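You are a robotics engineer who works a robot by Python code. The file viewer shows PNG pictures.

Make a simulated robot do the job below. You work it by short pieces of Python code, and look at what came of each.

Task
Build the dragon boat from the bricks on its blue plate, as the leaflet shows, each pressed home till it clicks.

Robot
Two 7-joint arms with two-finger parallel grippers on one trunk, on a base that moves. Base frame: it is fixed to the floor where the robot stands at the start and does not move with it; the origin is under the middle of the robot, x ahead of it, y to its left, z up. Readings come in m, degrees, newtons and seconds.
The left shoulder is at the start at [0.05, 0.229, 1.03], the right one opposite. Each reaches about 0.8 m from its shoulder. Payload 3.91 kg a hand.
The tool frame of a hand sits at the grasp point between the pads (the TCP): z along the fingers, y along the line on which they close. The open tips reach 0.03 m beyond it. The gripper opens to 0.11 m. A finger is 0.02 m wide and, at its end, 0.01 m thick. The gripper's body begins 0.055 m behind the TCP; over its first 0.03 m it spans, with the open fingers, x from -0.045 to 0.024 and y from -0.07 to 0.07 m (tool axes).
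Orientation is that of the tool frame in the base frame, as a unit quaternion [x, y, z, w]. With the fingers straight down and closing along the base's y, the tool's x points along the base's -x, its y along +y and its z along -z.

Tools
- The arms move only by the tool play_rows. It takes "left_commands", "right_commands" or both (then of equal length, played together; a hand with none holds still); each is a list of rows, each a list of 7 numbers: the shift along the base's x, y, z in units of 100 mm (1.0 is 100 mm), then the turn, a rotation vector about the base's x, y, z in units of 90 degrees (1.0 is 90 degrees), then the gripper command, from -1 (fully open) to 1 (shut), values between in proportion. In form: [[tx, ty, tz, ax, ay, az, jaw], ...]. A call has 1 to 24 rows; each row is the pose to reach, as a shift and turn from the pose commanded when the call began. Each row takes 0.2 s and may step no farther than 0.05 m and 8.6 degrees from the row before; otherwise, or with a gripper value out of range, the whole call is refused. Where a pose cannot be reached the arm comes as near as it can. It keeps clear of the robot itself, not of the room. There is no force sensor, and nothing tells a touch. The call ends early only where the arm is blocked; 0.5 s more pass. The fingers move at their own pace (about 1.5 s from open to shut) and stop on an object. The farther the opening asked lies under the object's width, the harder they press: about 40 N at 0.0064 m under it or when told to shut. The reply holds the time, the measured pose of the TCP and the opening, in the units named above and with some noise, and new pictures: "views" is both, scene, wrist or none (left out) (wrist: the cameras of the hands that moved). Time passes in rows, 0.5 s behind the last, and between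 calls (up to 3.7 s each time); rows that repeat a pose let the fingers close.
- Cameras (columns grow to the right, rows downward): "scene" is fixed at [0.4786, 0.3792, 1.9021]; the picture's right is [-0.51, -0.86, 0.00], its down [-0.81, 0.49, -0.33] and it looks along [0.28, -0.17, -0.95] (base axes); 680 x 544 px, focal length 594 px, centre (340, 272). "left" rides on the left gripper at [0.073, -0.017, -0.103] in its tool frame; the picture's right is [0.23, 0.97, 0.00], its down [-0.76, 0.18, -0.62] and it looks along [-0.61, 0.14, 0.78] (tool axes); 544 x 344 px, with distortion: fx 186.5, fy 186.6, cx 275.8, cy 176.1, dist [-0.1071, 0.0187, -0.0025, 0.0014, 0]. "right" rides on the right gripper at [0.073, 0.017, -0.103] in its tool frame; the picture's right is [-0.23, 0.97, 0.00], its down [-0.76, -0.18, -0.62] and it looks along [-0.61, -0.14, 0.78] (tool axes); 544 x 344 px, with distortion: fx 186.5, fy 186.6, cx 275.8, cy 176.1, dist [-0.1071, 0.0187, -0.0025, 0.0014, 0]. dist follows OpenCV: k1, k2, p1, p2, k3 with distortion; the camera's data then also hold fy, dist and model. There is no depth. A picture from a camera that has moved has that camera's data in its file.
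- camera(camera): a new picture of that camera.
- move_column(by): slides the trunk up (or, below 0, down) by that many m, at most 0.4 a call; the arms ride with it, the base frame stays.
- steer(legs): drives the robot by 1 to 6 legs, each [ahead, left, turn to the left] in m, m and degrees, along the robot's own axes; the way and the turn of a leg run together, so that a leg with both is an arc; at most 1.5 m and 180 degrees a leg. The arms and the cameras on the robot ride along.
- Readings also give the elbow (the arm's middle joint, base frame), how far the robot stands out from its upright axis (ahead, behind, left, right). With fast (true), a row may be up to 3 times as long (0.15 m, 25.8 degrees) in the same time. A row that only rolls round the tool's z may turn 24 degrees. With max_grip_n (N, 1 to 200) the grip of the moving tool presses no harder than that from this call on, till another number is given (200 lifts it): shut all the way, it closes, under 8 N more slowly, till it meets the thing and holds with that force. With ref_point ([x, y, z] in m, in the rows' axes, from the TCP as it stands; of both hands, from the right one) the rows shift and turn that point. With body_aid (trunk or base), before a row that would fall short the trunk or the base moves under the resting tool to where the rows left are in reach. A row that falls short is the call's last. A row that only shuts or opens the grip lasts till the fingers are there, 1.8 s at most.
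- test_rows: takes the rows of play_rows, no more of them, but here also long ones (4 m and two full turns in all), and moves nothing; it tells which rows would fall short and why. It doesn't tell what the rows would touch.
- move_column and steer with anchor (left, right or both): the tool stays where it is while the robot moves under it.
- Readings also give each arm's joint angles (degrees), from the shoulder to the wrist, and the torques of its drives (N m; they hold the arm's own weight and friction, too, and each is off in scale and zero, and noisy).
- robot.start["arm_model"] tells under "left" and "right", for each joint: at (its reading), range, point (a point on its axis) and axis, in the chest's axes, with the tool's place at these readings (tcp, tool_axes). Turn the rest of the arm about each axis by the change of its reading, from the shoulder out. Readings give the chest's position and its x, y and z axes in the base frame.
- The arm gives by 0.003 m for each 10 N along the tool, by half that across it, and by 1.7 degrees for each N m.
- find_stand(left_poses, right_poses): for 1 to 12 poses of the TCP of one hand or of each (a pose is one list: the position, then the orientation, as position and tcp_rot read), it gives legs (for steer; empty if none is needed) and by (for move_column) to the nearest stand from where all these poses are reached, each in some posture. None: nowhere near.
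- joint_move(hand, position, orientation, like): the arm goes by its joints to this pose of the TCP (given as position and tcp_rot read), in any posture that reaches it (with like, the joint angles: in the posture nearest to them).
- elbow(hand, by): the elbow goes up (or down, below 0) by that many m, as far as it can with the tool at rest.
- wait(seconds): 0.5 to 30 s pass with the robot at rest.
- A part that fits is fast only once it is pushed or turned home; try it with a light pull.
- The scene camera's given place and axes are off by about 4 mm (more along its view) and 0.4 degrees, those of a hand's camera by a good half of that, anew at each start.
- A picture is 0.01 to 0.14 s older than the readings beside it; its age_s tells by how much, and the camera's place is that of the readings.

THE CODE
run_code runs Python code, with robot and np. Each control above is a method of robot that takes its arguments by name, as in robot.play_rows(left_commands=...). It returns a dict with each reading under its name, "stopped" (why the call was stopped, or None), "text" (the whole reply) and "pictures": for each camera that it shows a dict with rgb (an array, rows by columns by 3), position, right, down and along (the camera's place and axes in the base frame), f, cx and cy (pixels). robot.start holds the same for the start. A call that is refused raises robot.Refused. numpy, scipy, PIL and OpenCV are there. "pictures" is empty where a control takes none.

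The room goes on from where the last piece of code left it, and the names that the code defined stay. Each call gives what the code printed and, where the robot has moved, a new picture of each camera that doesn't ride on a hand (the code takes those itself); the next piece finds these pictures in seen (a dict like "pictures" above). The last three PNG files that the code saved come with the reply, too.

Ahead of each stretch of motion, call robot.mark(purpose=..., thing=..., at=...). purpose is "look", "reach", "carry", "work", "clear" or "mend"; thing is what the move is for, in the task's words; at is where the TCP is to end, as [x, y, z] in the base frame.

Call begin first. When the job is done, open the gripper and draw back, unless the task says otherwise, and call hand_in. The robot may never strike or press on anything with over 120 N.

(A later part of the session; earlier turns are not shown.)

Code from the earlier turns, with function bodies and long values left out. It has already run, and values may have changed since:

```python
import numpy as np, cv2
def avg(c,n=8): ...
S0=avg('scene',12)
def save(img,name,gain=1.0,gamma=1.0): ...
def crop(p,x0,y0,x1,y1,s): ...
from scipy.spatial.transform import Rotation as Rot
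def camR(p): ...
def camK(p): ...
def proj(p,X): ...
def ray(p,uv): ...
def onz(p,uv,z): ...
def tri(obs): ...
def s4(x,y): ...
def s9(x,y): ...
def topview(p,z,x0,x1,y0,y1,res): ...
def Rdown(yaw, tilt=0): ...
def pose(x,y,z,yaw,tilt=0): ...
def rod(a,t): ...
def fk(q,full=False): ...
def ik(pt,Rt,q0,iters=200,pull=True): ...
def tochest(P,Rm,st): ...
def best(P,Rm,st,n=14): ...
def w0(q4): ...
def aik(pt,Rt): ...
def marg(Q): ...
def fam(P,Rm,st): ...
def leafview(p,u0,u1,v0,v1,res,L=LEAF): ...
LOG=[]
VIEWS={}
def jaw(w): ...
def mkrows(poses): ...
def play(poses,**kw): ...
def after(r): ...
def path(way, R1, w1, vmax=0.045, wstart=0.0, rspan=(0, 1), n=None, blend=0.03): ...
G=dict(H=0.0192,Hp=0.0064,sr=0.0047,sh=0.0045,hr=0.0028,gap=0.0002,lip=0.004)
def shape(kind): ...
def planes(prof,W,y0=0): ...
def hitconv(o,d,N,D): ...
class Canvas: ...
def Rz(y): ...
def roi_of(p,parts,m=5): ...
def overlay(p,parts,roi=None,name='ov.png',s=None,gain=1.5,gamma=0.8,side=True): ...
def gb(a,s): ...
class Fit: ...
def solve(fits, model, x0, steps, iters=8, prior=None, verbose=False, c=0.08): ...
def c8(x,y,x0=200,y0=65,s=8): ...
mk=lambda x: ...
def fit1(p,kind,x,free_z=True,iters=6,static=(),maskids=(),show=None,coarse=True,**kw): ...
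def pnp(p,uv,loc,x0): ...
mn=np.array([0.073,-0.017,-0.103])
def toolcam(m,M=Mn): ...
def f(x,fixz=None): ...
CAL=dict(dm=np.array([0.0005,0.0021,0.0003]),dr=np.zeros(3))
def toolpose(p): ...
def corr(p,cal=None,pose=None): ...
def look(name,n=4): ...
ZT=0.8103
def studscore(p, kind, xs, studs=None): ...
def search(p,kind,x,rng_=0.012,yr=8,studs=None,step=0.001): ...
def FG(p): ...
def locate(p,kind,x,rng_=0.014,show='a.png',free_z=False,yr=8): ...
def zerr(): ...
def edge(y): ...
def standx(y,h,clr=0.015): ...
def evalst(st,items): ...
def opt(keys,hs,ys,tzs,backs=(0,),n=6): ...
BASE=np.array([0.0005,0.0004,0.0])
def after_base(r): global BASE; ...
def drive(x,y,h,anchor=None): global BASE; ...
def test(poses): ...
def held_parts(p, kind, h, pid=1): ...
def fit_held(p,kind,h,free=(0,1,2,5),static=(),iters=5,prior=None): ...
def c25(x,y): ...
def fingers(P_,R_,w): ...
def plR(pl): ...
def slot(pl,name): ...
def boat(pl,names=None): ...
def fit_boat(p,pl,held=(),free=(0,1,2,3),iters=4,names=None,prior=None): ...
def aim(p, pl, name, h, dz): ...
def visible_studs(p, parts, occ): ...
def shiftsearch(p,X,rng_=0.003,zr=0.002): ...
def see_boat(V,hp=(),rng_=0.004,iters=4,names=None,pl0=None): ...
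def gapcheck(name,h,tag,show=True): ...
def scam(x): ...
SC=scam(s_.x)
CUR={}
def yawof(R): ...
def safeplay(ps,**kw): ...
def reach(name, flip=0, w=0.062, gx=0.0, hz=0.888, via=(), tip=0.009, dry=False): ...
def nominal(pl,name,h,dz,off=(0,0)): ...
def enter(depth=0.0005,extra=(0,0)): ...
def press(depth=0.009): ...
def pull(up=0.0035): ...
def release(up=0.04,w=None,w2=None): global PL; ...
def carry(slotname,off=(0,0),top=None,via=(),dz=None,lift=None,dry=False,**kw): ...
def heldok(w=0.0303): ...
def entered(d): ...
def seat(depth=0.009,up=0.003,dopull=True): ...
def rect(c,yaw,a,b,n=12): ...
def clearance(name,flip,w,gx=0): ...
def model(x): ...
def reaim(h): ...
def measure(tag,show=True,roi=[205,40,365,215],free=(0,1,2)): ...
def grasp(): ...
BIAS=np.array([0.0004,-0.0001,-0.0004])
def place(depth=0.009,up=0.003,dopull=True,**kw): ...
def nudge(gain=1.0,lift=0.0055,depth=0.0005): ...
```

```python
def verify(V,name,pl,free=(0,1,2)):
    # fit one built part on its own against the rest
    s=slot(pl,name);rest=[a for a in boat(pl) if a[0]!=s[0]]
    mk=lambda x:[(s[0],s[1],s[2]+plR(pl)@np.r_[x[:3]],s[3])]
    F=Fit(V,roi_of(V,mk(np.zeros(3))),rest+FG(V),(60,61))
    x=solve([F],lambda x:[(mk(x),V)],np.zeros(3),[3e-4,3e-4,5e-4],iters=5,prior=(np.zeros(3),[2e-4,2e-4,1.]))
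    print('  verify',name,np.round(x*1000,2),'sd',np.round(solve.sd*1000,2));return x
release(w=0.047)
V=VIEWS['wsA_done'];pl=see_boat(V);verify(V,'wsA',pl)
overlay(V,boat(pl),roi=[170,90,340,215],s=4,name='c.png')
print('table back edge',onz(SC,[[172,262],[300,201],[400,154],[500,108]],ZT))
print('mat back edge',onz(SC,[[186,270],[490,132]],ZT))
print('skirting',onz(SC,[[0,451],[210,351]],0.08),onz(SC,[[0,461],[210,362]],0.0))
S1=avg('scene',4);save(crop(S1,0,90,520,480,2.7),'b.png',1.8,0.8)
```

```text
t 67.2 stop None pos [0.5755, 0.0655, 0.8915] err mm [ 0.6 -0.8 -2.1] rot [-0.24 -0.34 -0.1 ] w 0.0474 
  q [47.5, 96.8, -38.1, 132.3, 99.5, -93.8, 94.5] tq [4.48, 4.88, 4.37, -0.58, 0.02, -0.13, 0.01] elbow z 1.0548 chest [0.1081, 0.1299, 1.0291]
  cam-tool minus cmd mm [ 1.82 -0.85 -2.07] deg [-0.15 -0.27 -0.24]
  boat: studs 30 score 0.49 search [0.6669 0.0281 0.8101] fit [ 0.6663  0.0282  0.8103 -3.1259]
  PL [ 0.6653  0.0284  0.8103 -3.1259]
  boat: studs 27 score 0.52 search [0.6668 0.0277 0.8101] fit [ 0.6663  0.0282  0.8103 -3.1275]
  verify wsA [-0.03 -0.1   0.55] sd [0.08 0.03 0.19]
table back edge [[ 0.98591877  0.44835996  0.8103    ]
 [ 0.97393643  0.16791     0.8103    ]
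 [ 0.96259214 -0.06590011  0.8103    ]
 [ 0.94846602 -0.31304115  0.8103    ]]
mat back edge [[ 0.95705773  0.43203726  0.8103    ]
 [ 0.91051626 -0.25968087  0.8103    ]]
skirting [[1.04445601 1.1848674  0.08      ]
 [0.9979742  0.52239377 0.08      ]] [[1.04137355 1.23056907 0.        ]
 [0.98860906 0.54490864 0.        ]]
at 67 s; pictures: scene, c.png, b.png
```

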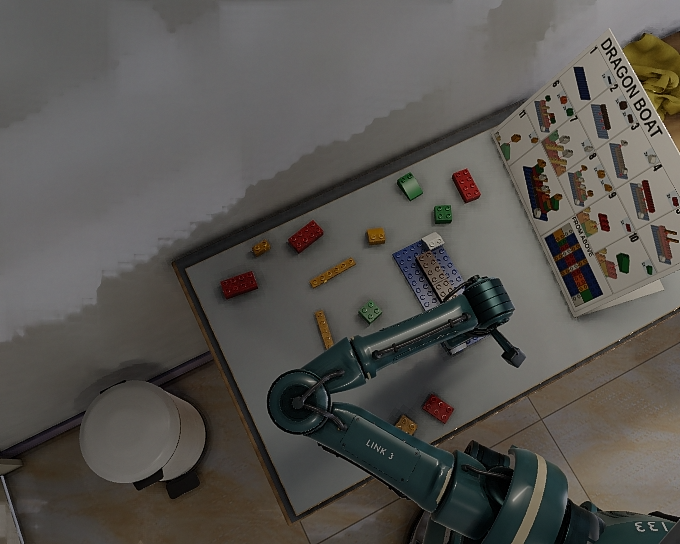

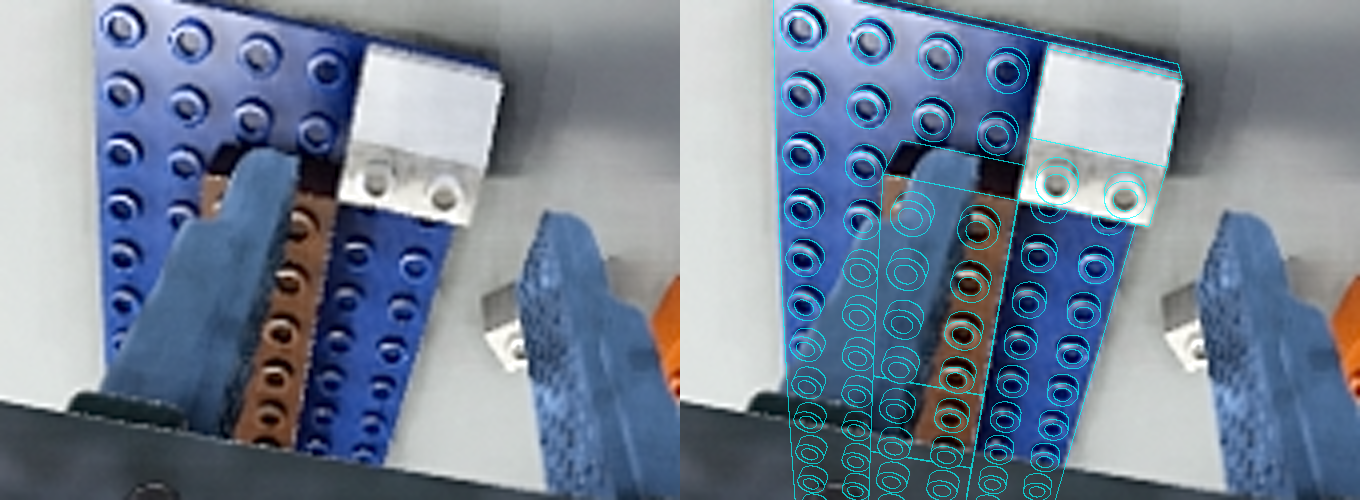

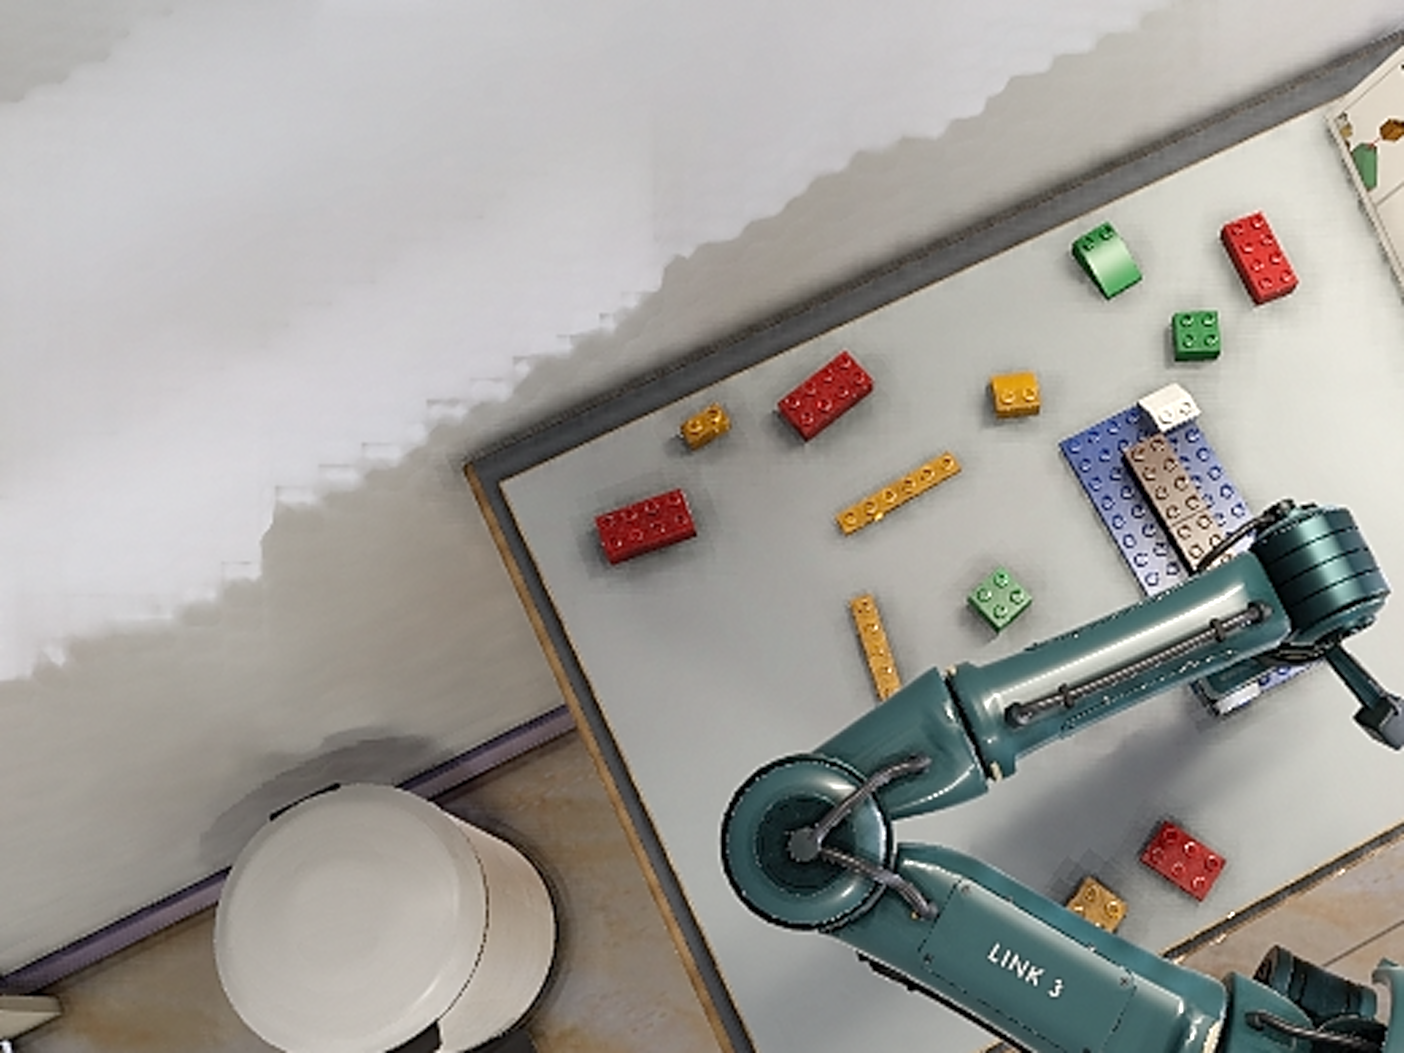

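```python
tc=toolcam(mn+CAL['dm'])
print(onz(tc,[[133,184],[405,226]],-0.055))
print([ (lambda d:np.round(tc['position']+d*(0.024-tc['position'][0])/d[0],4))(ray(tc,[uv])[0]) for uv in [(133,184),(405,226),(97,226),(428,268),(98,237),(425,275),(0,338),(468,343)]])
save(crop(S0,380,340,680,544,4.5),'a.png',2.2,0.75)
print(clearance('redB',90,0.086),clearance('redC',0,0.056),clearance('redC',180,0.056))
st=(BASE[0],BASE[1],BASE[2],0)
for nm,P_,yaws in[('redB',[0.8964,0.1988,0.85],[10.3,-79.7]),('redC',[0.8743,0.3578,0.85],[80.2,-99.8]),('M',[0.665,0.028,0.875],[87,-93,-3]),('F',[0.73,0.025,0.875],[87,-93,-3]),('N',[0.60,0.032,0.875],[87,-93,-3])]:
    print(nm,[(y,)+fam(P_,Rdown(y).as_matrix(),st) for y in yaws])
```

```text
[[ 0.02086781 -0.05604214 -0.055     ]
 [ 0.02157738  0.05692053 -0.055     ]]
[array([ 0.024 , -0.0536, -0.0578]), array([ 0.024 ,  0.0536, -0.0572]), array([ 0.024 , -0.0539, -0.0757]), array([ 0.024 ,  0.0527, -0.0761]), array([ 0.024 , -0.0515, -0.0787]), array([ 0.024 ,  0.0493, -0.0788]), array([ 0.024 , -0.0527, -0.0986]), array([ 0.024 ,  0.0508, -0.0976])]
[(21.6, 'y12'), (63.7, 'oarA'), (70.2, 'redC')] [(39.0, 'y12'), (107.7, 'redB'), (116.8, 'oarA')] [(39.0, 'y12'), (107.7, 'redB'), (116.8, 'oarA')]
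redB [(10.3, 37, array([-29, 107,   1,  54, 120, -77,  34])), (-79.7, 37, array([-29, 107,   1,  54, 120, -77, -56]))]
redC [(80.2, 39, array([ 23, 108, -57,  54, 124, -75,  87])), (-99.8, 39, array([ 23, 108, -57,  54, 124, -75, -93]))]
M [(87, 13, array([-14, 132,  -9, 111, 125, -56, 159])), (-93, 32, array([-14, 106,  11, 111, 103, -81, -10])), (-3, 32, array([-14, 106,  11, 111, 103, -81,  80]))]
F [(87, 20, array([-21, 126,  -3,  96, 125, -63, 150])), (-93, 35, array([-25, 109,  17,  96, 106, -79, -22])), (-3, 35, array([-25, 109,  17,  96, 106, -79,  68]))]
N [(87, 5, array([-11, 142, -12, 125, 129, -47, 164])), (-93, 19, array([-20,  97,  24, 125,  97, -90,   4])), (-3, 19, array([-20,  97,  24, 125,  97, -90,  94]))]
at 67 s; pictures: a.png
```

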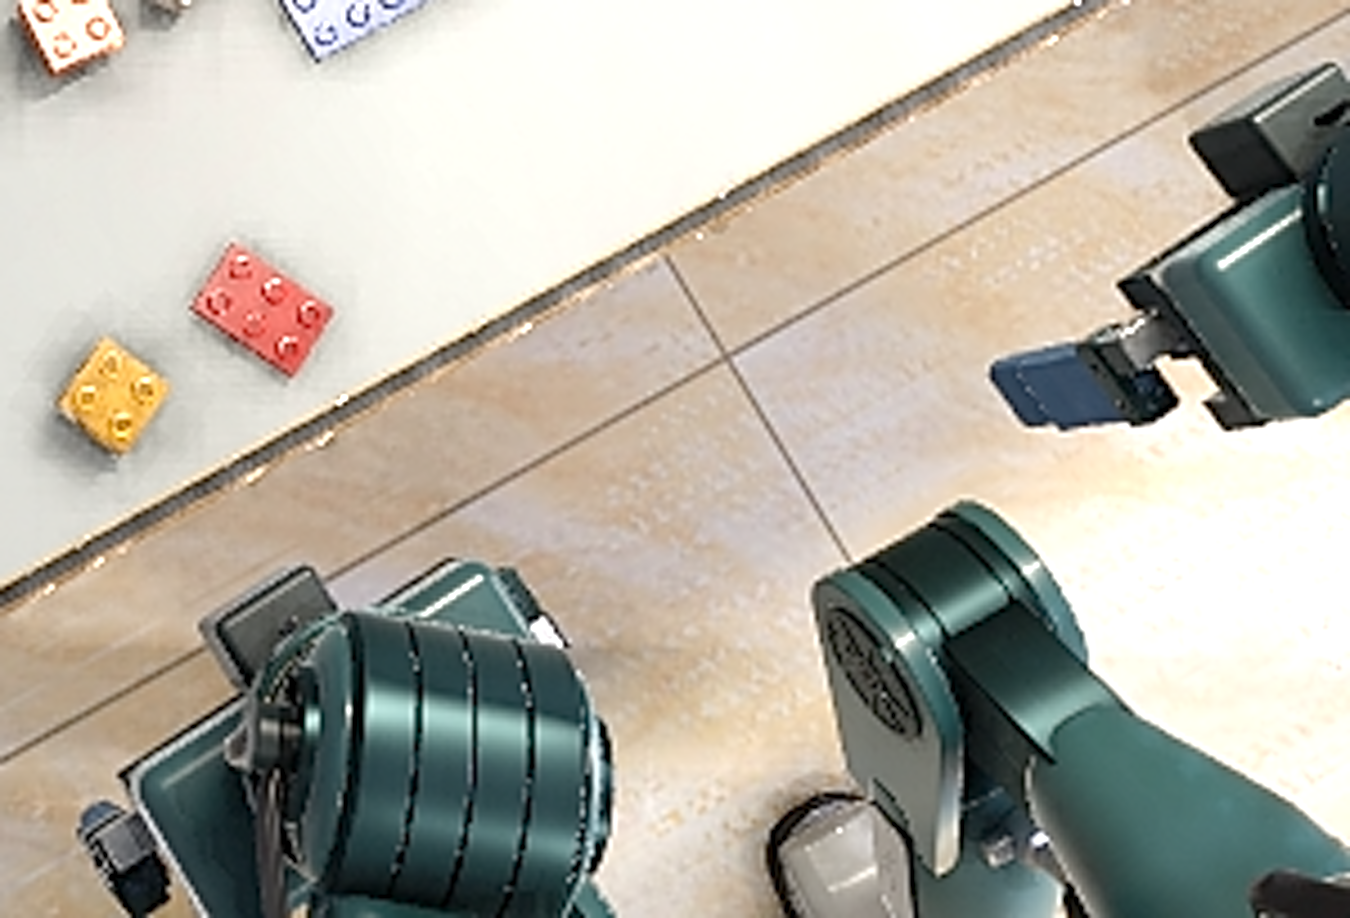

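```python
reach('redC',w=0.056,via=[[0.62,0.11,0.905]],dry=True)
reach('redC',w=0.056,via=[[0.62,0.11,0.905]])
```

```text
13 every row is in reach
t 70.3 stop None pos [0.8717, 0.3554, 0.8887] err mm [-2.6 -2.4  0.7] rot [0.01 0.16 0.16] w 0.0562 
  q [44.8, 105.4, -57.3, 53.1, 105.6, -87.8, 90.7] tq [2.03, 11.32, 3.43, -0.85, 0.1, -0.03, -0.01] elbow z 1.0868 chest [0.109, 0.1302, 1.0296]
  cam-tool minus cmd mm [-1.32 -2.13 -0.6 ] deg [-0.09  0.17  0.17]
  search [ 0.8743  0.357   0.8103 80.1805] score 0.55 fit [ 0.8744  0.3569  0.8103 79.8354]
  moved from map mm [ 0.1 -0.9]
at 70 s; pictures: scene, a.png
```

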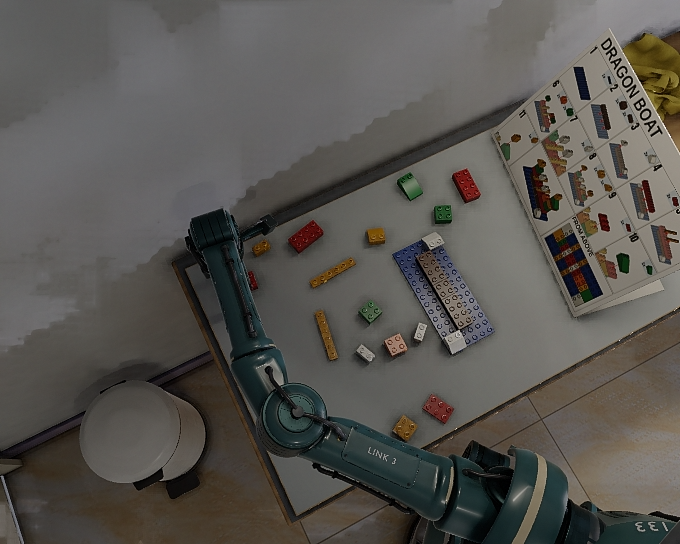

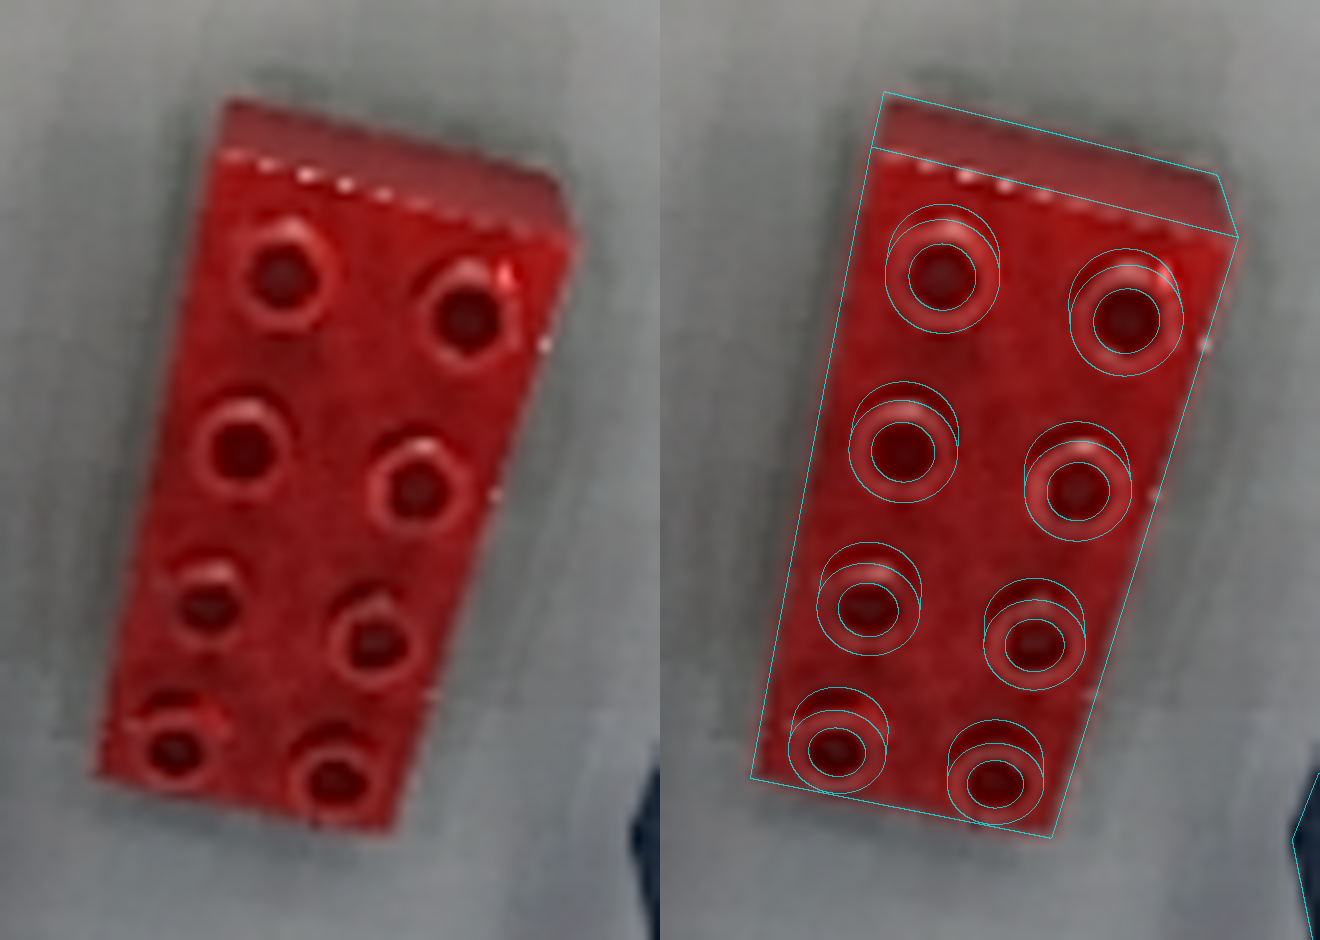

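```python
CUR['gx']=0.006
grasp()
if heldok():
    carry('redN',top=0.915,lift=0.9)
```

```text
t 72.1 stop None pos [0.8746, 0.3622, 0.8477] err mm [-1.2 -1.2 -2. ] rot [0.09 0.07 0.03] w 0.0304 
  q [45.9, 103.8, -65.4, 51.7, 109.3, -81.8, 88.2] tq [1.36, 10.15, 3.68, -1.41, 0.05, -0.03, -0.04] elbow z 1.0791 chest [0.1089, 0.1302, 1.0296]
  cam-tool minus cmd mm [-0.66 -0.48 -1.2 ] deg [ 0.07  0.21 -0.09]
  search [ 0.8741  0.3574  0.8103 79.8354] score 0.5 fit [ 0.8743  0.3574  0.8103 79.7634]
  held [ 5.4  -0.18 38.48  0.    0.   -0.05  0.  ]
  z in hand by readings 37.5
t 76.2 stop None pos [0.6055, 0.0313, 0.8847] err mm [-1.3 -0.5  0.4] rot [ 0.1  -0.35  0.19] w 0.0304 
  q [47.2, 85.6, -36.9, 123.2, 92.8, -100.4, 93.1] tq [5.6, 5.26, 4.61, 0.08, 0.0, -0.14, -0.1] elbow z 1.0189 chest [0.1098, 0.1301, 1.0316]
  cam-tool minus cmd mm [-0.14  0.18 -1.4 ] deg [ 0.07 -0.36  0.17]
  boat: studs 14 score 0.45 search [0.6653 0.0289 0.8108] fit [ 0.6656  0.0292  0.8096 -3.3817]
  held [ 5.49 -0.3  37.98  0.    0.    0.    0.  ] to seat mm [ 0.29  0.89 -9.62] yaw -0.38 e [-0.7 -0.2 -0.5]
at 76 s; pictures: scene, a.png, b.png
```

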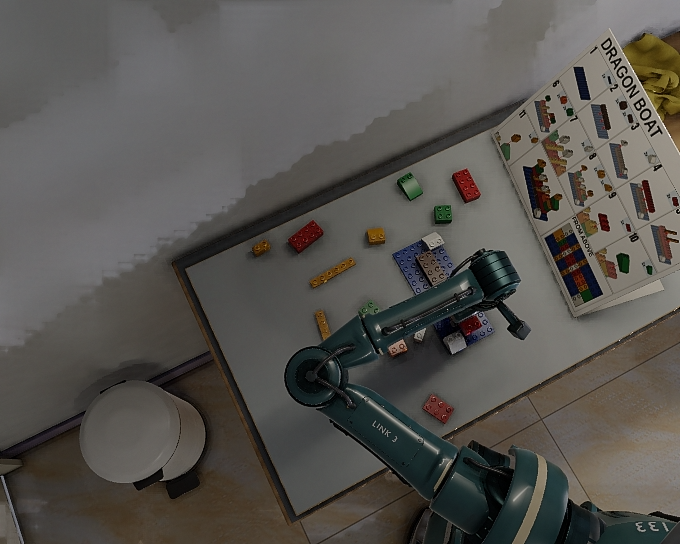

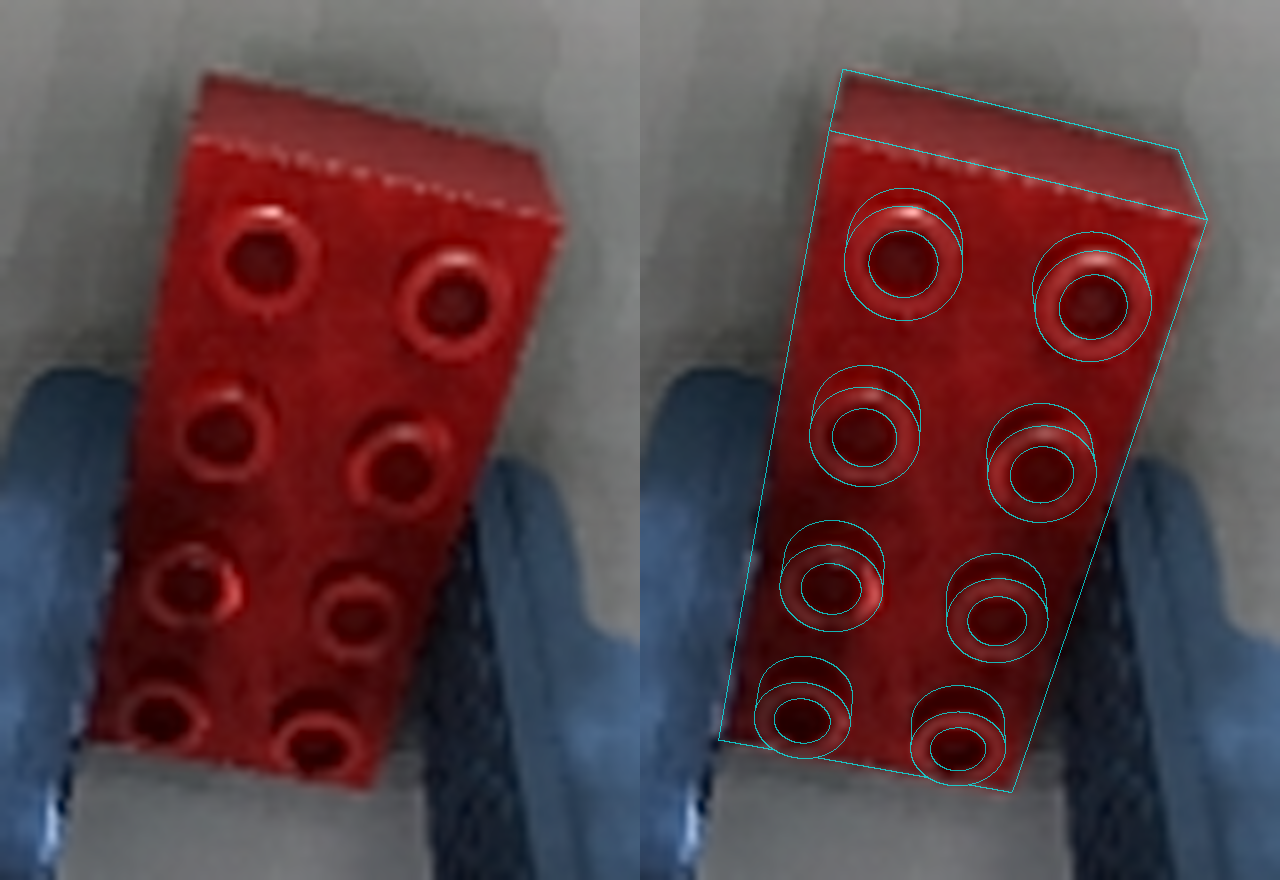

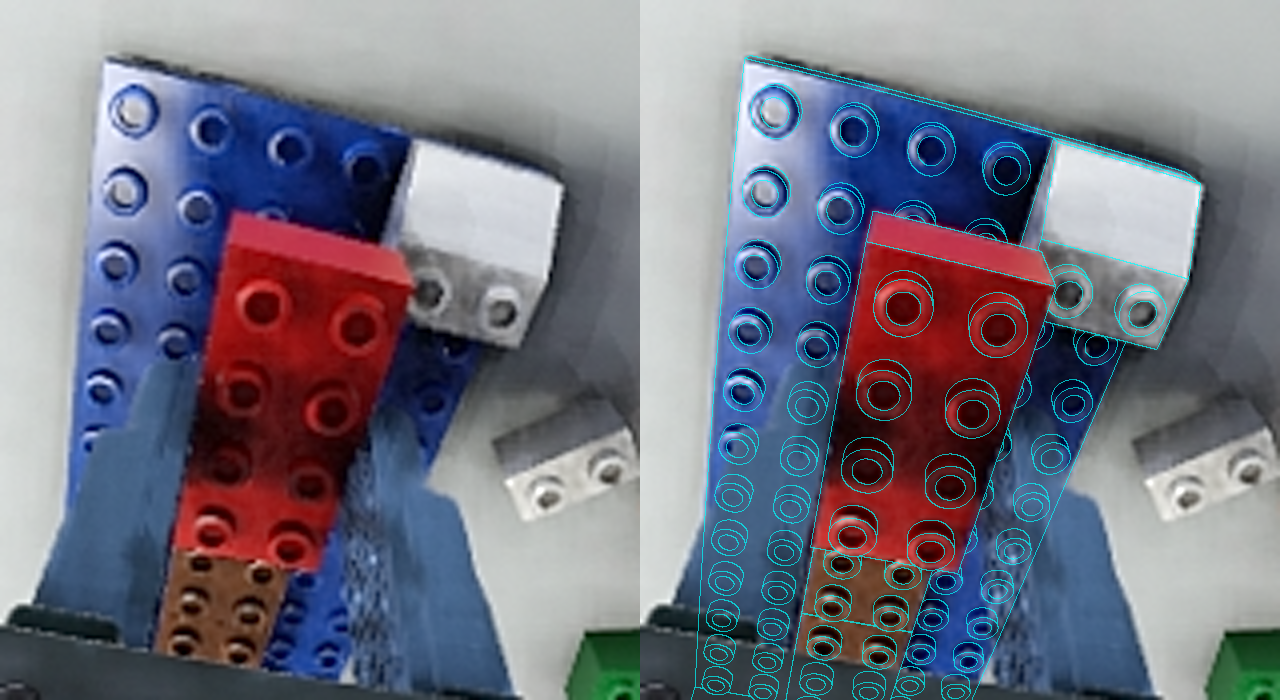

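```python
ok=place()
```

```text
t 77.2 stop None pos [0.6072, 0.032, 0.8774] err mm [-0.1 -0.5  3.6] rot [-0.13 -0.45  0.12] w 0.0304 
  q [46.2, 86.2, -37.5, 123.4, 92.2, -98.7, 92.4] tq [3.63, 4.77, 2.33, 0.46, -0.13, 0.0, -0.11] elbow z 1.0226 chest [0.1081, 0.1308, 1.0317]
  cam-tool minus cmd mm [-0.25 -1.35  3.75] deg [-0.13 -0.49  0.19]
  boat: studs 19 score 0.63 search [0.6658 0.0272 0.8106] fit [ 0.6658  0.0276  0.8103 -3.3516]
  held [ 5.44 -0.32 38.07  0.    0.    0.    0.  ] to seat mm [-0.04  0.22 -3.5 ] yaw 0.01 e [-0.2 -0.9  3.7]
t 78.1 stop None pos [0.6076, 0.0313, 0.8779] err mm [-0.1 -1.3  4.1] rot [-0.13 -0.57  0.11] w 0.0304 
  q [46.1, 86.3, -37.4, 123.4, 92.0, -98.6, 92.2] tq [2.36, 4.82, 1.2, 1.1, 0.27, 0.02, 0.01] elbow z 1.018 chest [0.1082, 0.1308, 1.0318]
  cam-tool minus cmd mm [ 0.99 -0.41  2.94] deg [-0.22 -0.66  0.11]
  boat: studs 19 score 0.61 search [0.6675 0.0282 0.8101] fit [ 0.6675  0.0284  0.8096 -3.5114]
  held [ 5.45 -0.33 38.05  0.    0.    0.    0.  ] to seat mm [-0.03  0.24 -3.38] yaw -0.07 e [ 0.5 -0.9  3.5]
NOT ENTERED
CHECK
at 78 s; pictures: scene, b.png
```

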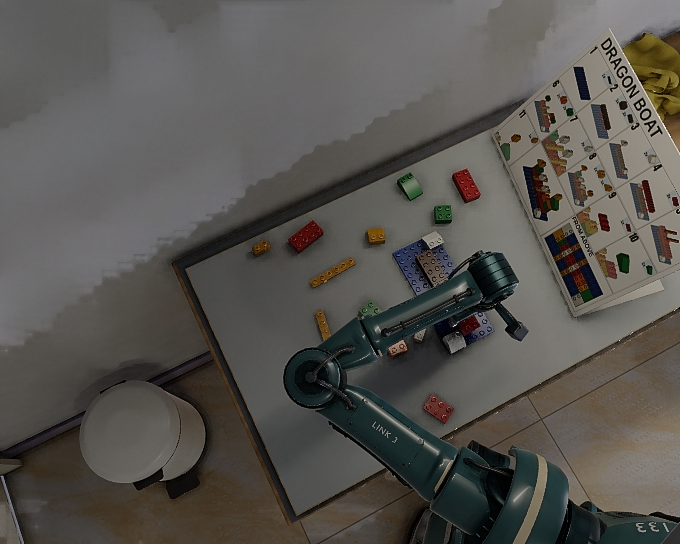

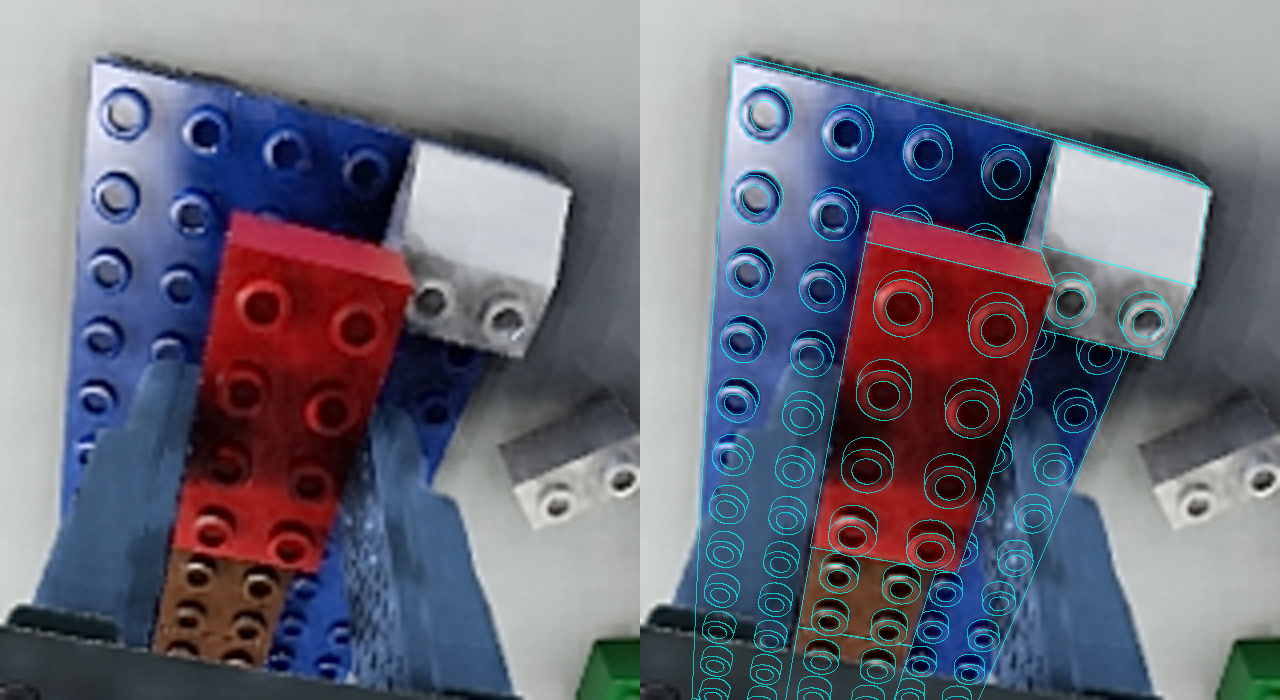

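```python
def entered(d):
    lat=np.hypot(d[0]+BIAS[0],d[1]+BIAS[1])
    return (d[2]>-0.0030 and lat<0.001) or (d[2]>-0.0042 and lat<0.00065)
print(seat())
```

```text
t 78.9 stop None pos [0.6082, 0.0318, 0.8742] err mm [ 0.5 -0.8  8.9] rot [-0.13 -0.45  0.23] w 0.0304 
  q [45.6, 86.2, -37.7, 123.1, 91.7, -98.1, 92.0] tq [0.1, 3.15, -1.28, 0.19, -0.09, 0.35, -0.13] elbow z 1.0237 chest [0.1074, 0.1315, 1.0319]
  cam-tool minus cmd mm [ 0.77 -0.74  9.54] deg [-0.06 -0.55  0.25]
  boat: studs 19 score 0.63 search [0.6673 0.0282 0.8111] fit [ 0.6672  0.0283  0.8108 -3.3986]
  held [ 5.45 -0.33 38.02  0.    0.    0.    0.  ] to seat mm [-0.06  0.25 -0.35] yaw -0.1 e [ 0.6 -0.8  9.2]
t 79.6 stop None pos [0.6084, 0.0311, 0.8754] err mm [ 0.7 -1.5 -1.9] rot [ 0.11 -0.23  0.23] w 0.0304 
  q [46.0, 86.0, -37.4, 123.1, 92.2, -98.9, 92.1] tq [6.48, 5.37, 5.12, 0.29, 0.04, -0.13, -0.12] elbow z 1.0178 chest [0.1095, 0.1317, 1.0315]
  cam-tool minus cmd mm [ 0.59 -0.33 -2.77] deg [ 0.1  -0.2   0.11]
  boat: studs 19 score 0.62 search [0.6668 0.0287 0.8106] fit [ 0.6668  0.0287  0.8103 -3.5823]
  held [ 5.44 -0.34 38.04  0.    0.    0.    0.  ] to seat mm [-0.05  0.31 -0.52] yaw -0.14 e [ 0.7 -0.9 -2.3]
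  plate z rise mm 0.0
True
at 80 s; pictures: scene, b.png
```

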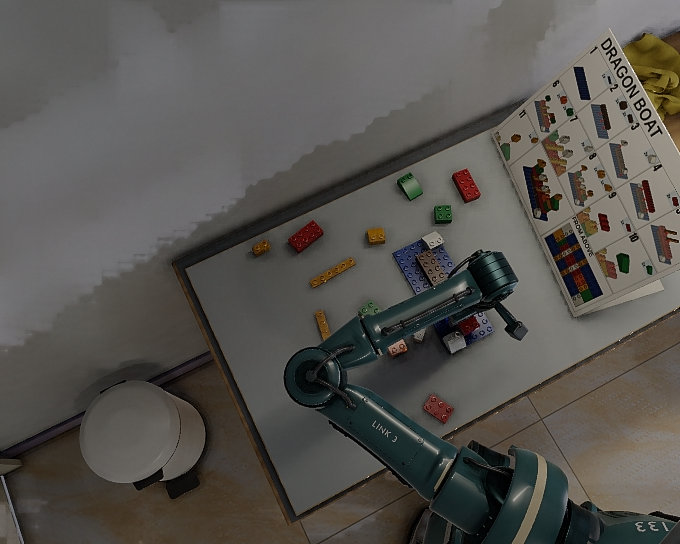

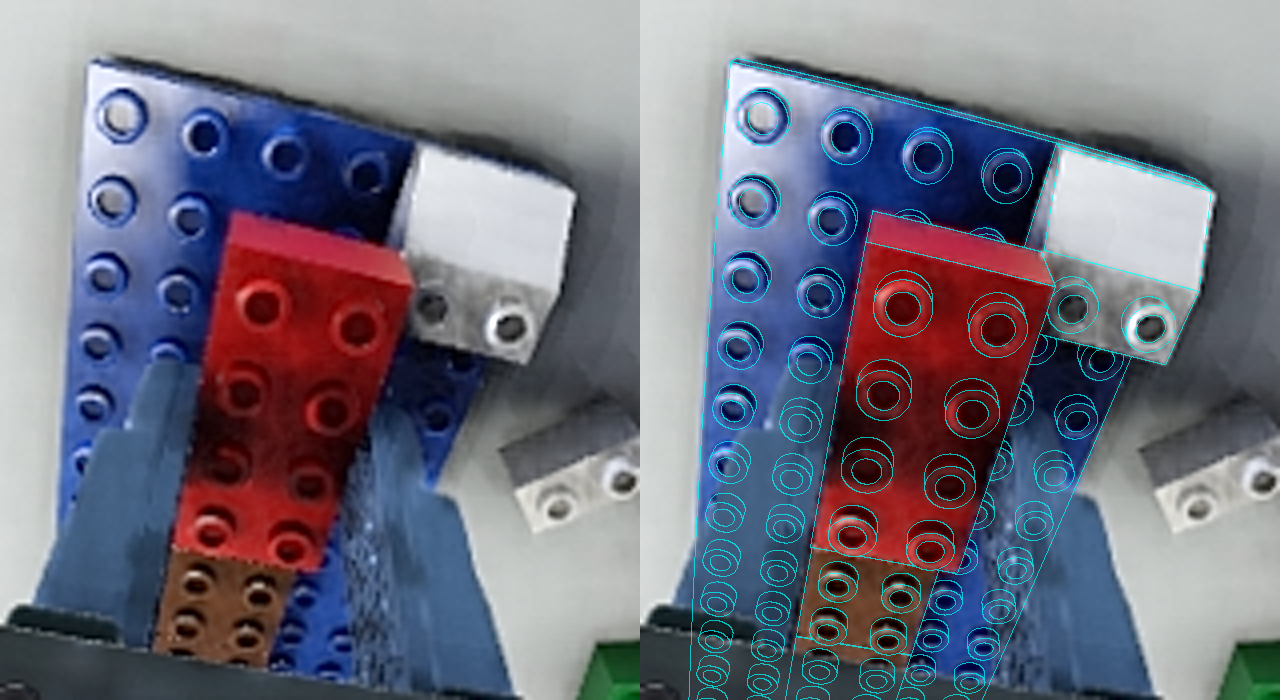

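```python
g,R=CUR['seat'];play([(g+[0,0,0.005],R,CUR['ww'])]);d=measure('pull2');print('rise',(CUR['pl'][2]-ZT)*1000)
```

```text
t 80.3 stop None pos [0.6075, 0.0322, 0.8792] err mm [-0.2 -0.4 -0.1] rot [ 0.11 -0.    0.11] w 0.0304 
  q [46.2, 86.0, -37.2, 123.1, 92.6, -99.3, 92.1] tq [6.55, 5.41, 5.3, 0.05, -0.01, -0.2, -0.09] elbow z 1.0196 chest [0.1094, 0.1318, 1.0318]
  cam-tool minus cmd mm [-0.15 -1.87 -0.37] deg [ 0.01 -0.07  0.05]
  boat: studs 19 score 0.55 search [0.667  0.0272 0.8131] fit [ 0.666   0.027   0.8145 -3.5949]
  held [ 5.45 -0.32 38.04  0.    0.    0.    0.  ] to seat mm [ 0.04  0.27 -0.71] yaw -0.09 e [-0.2 -1.1 -0.2]
rise 4.234975607244285
at 80 s; pictures: scene, b.png
```

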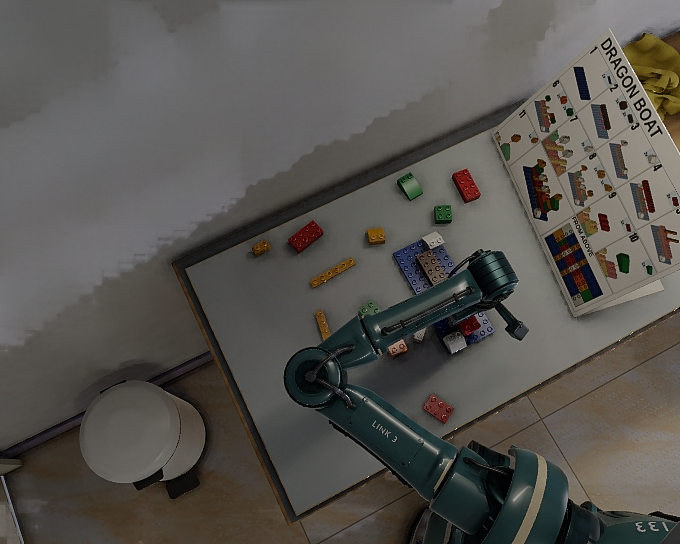

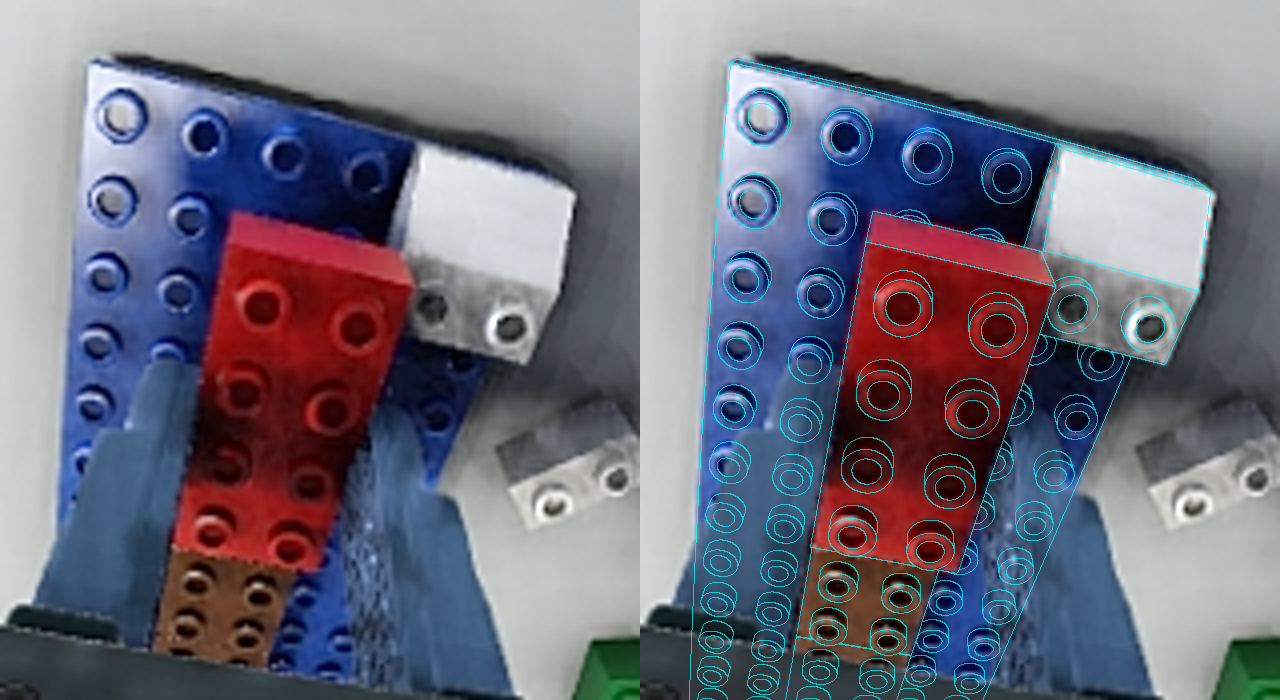

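```python
def seat(depth=0.009,up=0.004,dopull=True):
    d0=CUR['d']
    if not entered(d0): print('NOT ENTERED');return False
    d=press(depth);print('  drop mm',round((d[2]-d0[2])*1000,2))
    if d[2]<-0.0013 or d[2]-d0[2]<0.0019: print('NOT FLUSH');return False
    if dopull:
        d2=pull(up)
        if d2[2]<d[2]-0.001: print('CAME FREE');return False
    return True
def place(depth=0.009,up=0.004,dopull=True,**kw):
    enter();d=measure('in',**kw)
    if not entered(d) and d[2]>-0.0055 and np.abs(d[:2]).max()<0.0025:
        nudge(gain=1.0);d=measure('in2',**kw)
    ok=seat(depth,up,dopull);print('OK' if ok else 'CHECK');return ok
release()
reach('redB',w=0.054,via=[[0.86,0.18,0.905]],dry=True)
reach('redB',w=0.054,via=[[0.86,0.18,0.905]])
```

```text
t 81.6 stop None pos [0.6086, 0.0321, 0.9137] err mm [ 0.9 -0.5 -0.6] rot [ 0.11 -0.   -0.  ] w 0.0515 
  q [50.7, 83.8, -33.6, 121.8, 95.8, -106.8, 93.0] tq [6.38, 4.8, 4.7, 0.34, 0.13, -0.13, -0.02] elbow z 1.0141 chest [0.1093, 0.1318, 1.0318]
  cam-tool minus cmd mm [ 0.7  -0.14 -0.15] deg [ 0.12 -0.14  0.01]
  boat: studs 53 score 0.44 search [0.6665 0.028  0.8106] fit [ 0.6667  0.0285  0.8097 -3.484 ]
  PL [ 0.6665  0.0284  0.8103 -3.484 ]
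11 every row is in reach
t 84.4 stop None pos [0.8967, 0.1984, 0.884] err mm [ 0.3 -0.4 -4. ] rot [-0.23 -0.1   0.21] w 0.0543 
  q [53.2, 81.2, -31.7, 51.9, 72.2, -103.3, -54.0] tq [5.86, 8.96, 3.54, 2.81, 0.03, -0.02, 0.0] elbow z 1.0105 chest [0.1083, 0.13, 1.0313]
  cam-tool minus cmd mm [ 0.21 -0.26 -3.48] deg [-0.25 -0.04  0.19]
  search [  0.8944   0.1986   0.8103 -80.2488] score 0.71 fit [  0.8946   0.1989   0.8103 -80.0352]
  moved from map mm [-1.8  0.1]
at 84 s; pictures: scene, c.png, a.png
```

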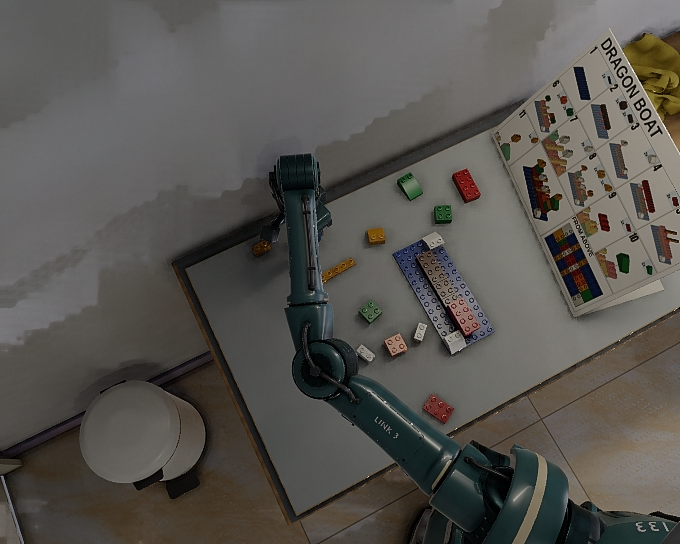

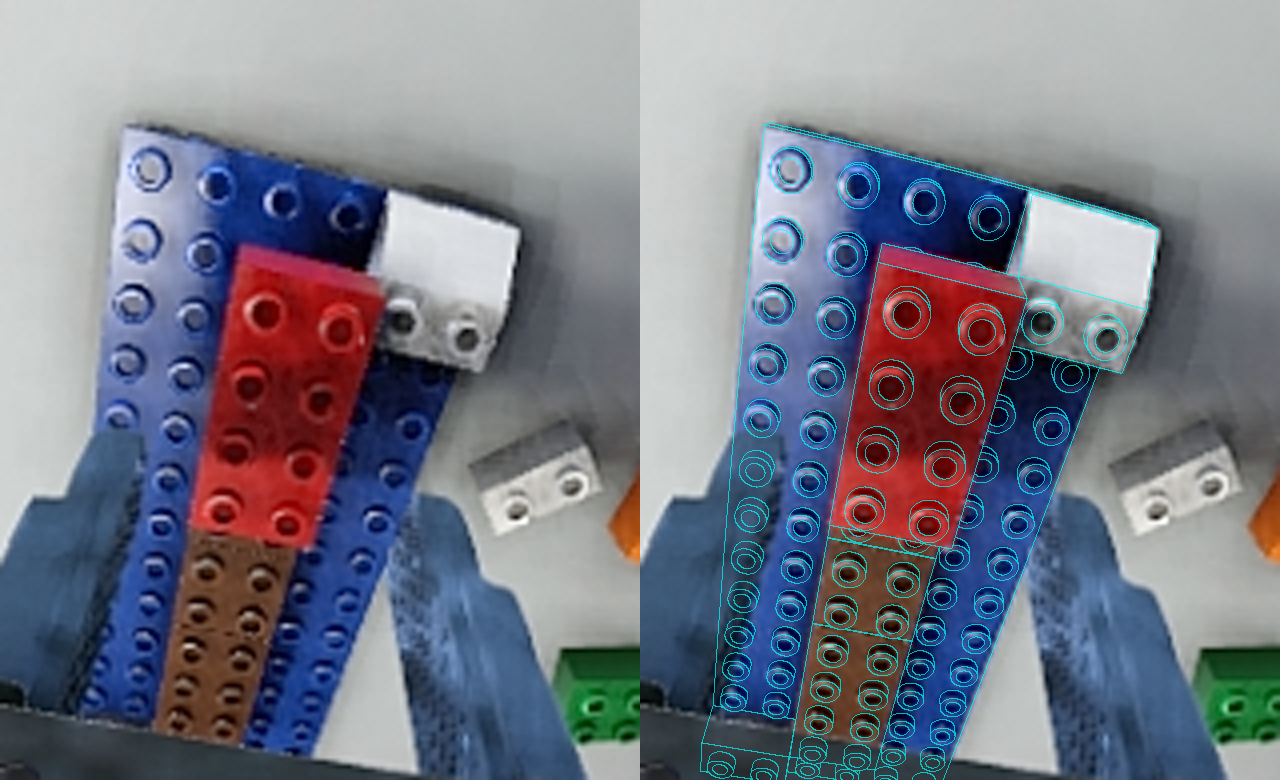

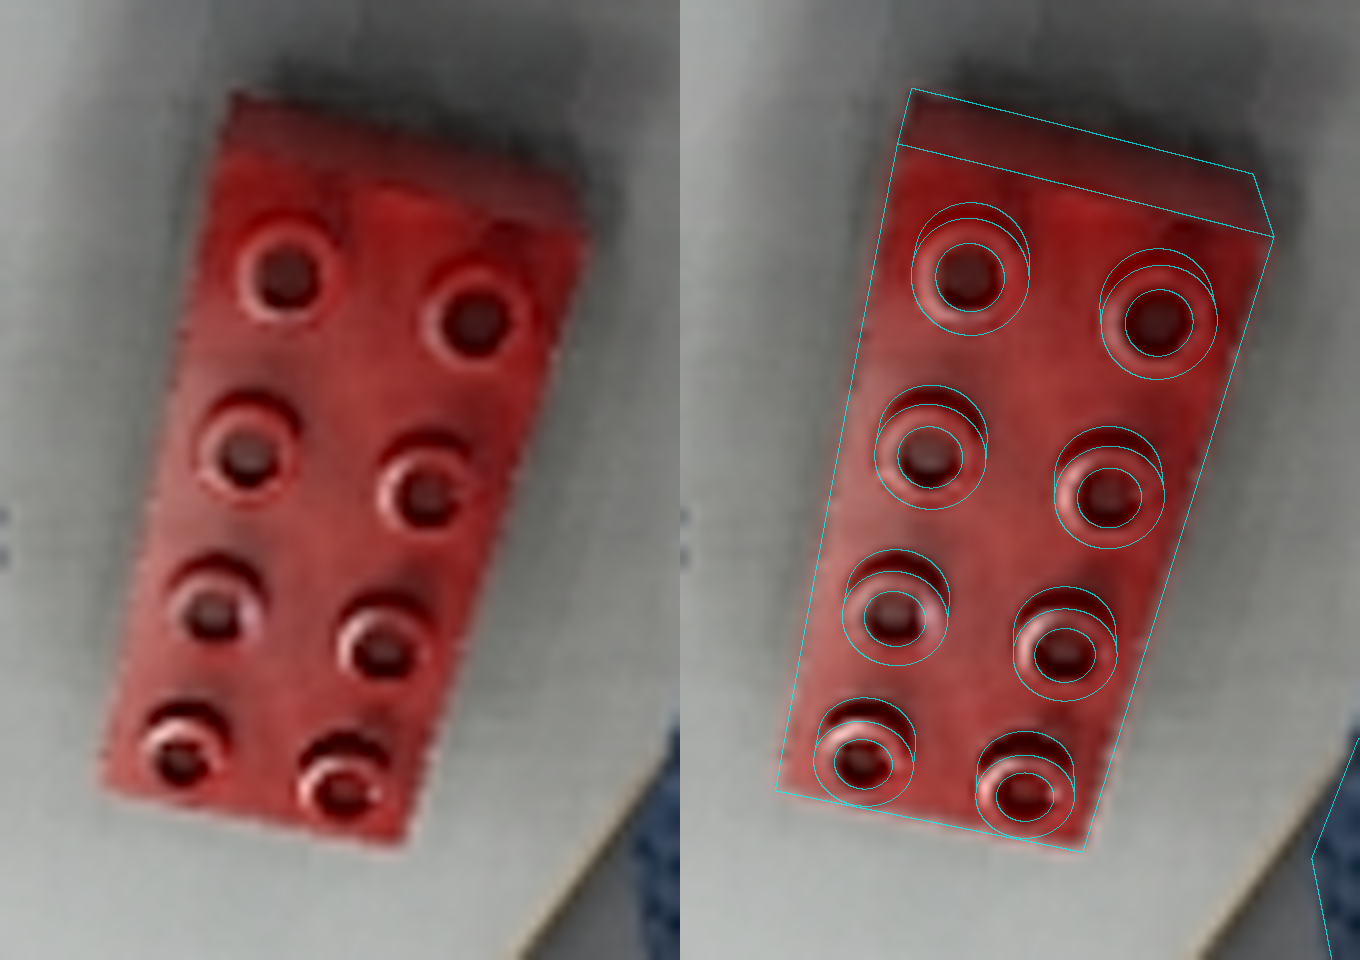

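```python
CUR['tip']=0.0105
grasp()
if heldok() or abs(LOG[-1]['w']-0.0303)<0.001:
    carry('redM',off=(0.004,0),top=0.918,lift=0.9)
```

```text
t 86.1 stop None pos [0.8946, 0.1997, 0.85] err mm [ 0.   0.7 -1.2] rot [-0.24 -0.1   0.1 ] w 0.0304 
  q [44.4, 83.1, -32.9, 53.8, 79.2, -96.2, -52.8] tq [6.14, 9.87, 3.77, 1.72, 0.0, -0.11, -0.05] elbow z 1.0105 chest [0.1082, 0.13, 1.0313]
  cam-tool minus cmd mm [ 1.77  0.05 -1.97] deg [-0.3  -0.13  0.18]
  search [  0.8961   0.1979   0.8103 -80.0352] score 0.91 fit [  0.8962   0.1983   0.8103 -79.9842]
  held [-0.81 -0.24 39.29  0.    0.    0.14  0.  ]
  z in hand by readings 39.01
t 89.7 stop None pos [0.6697, 0.0279, 0.8857] err mm [ 0.  -0.5  0.6] rot [ 0.23 -0.01  0.02] w 0.0304 
  q [42.4, 82.0, -30.1, 109.9, 88.6, -103.9, 80.8] tq [6.23, 7.29, 4.77, 1.12, 0.15, -0.03, -0.05] elbow z 1.0032 chest [0.1083, 0.13, 1.0313]
  cam-tool minus cmd mm [ 1.32  0.13 -0.55] deg [ 0.19 -0.07 -0.07]
  boat: studs 31 score 0.33 search [0.6665 0.0286 0.8111] fit [ 0.6666  0.0291  0.81   -3.384 ]
  held [-0.7  -0.19 39.01  0.    0.    0.    0.  ] to seat mm [-5.23  0.32 -9.88] yaw 0.02 e [ 0.7 -0.2  0. ]
at 90 s; pictures: scene, a.png, b.png
```

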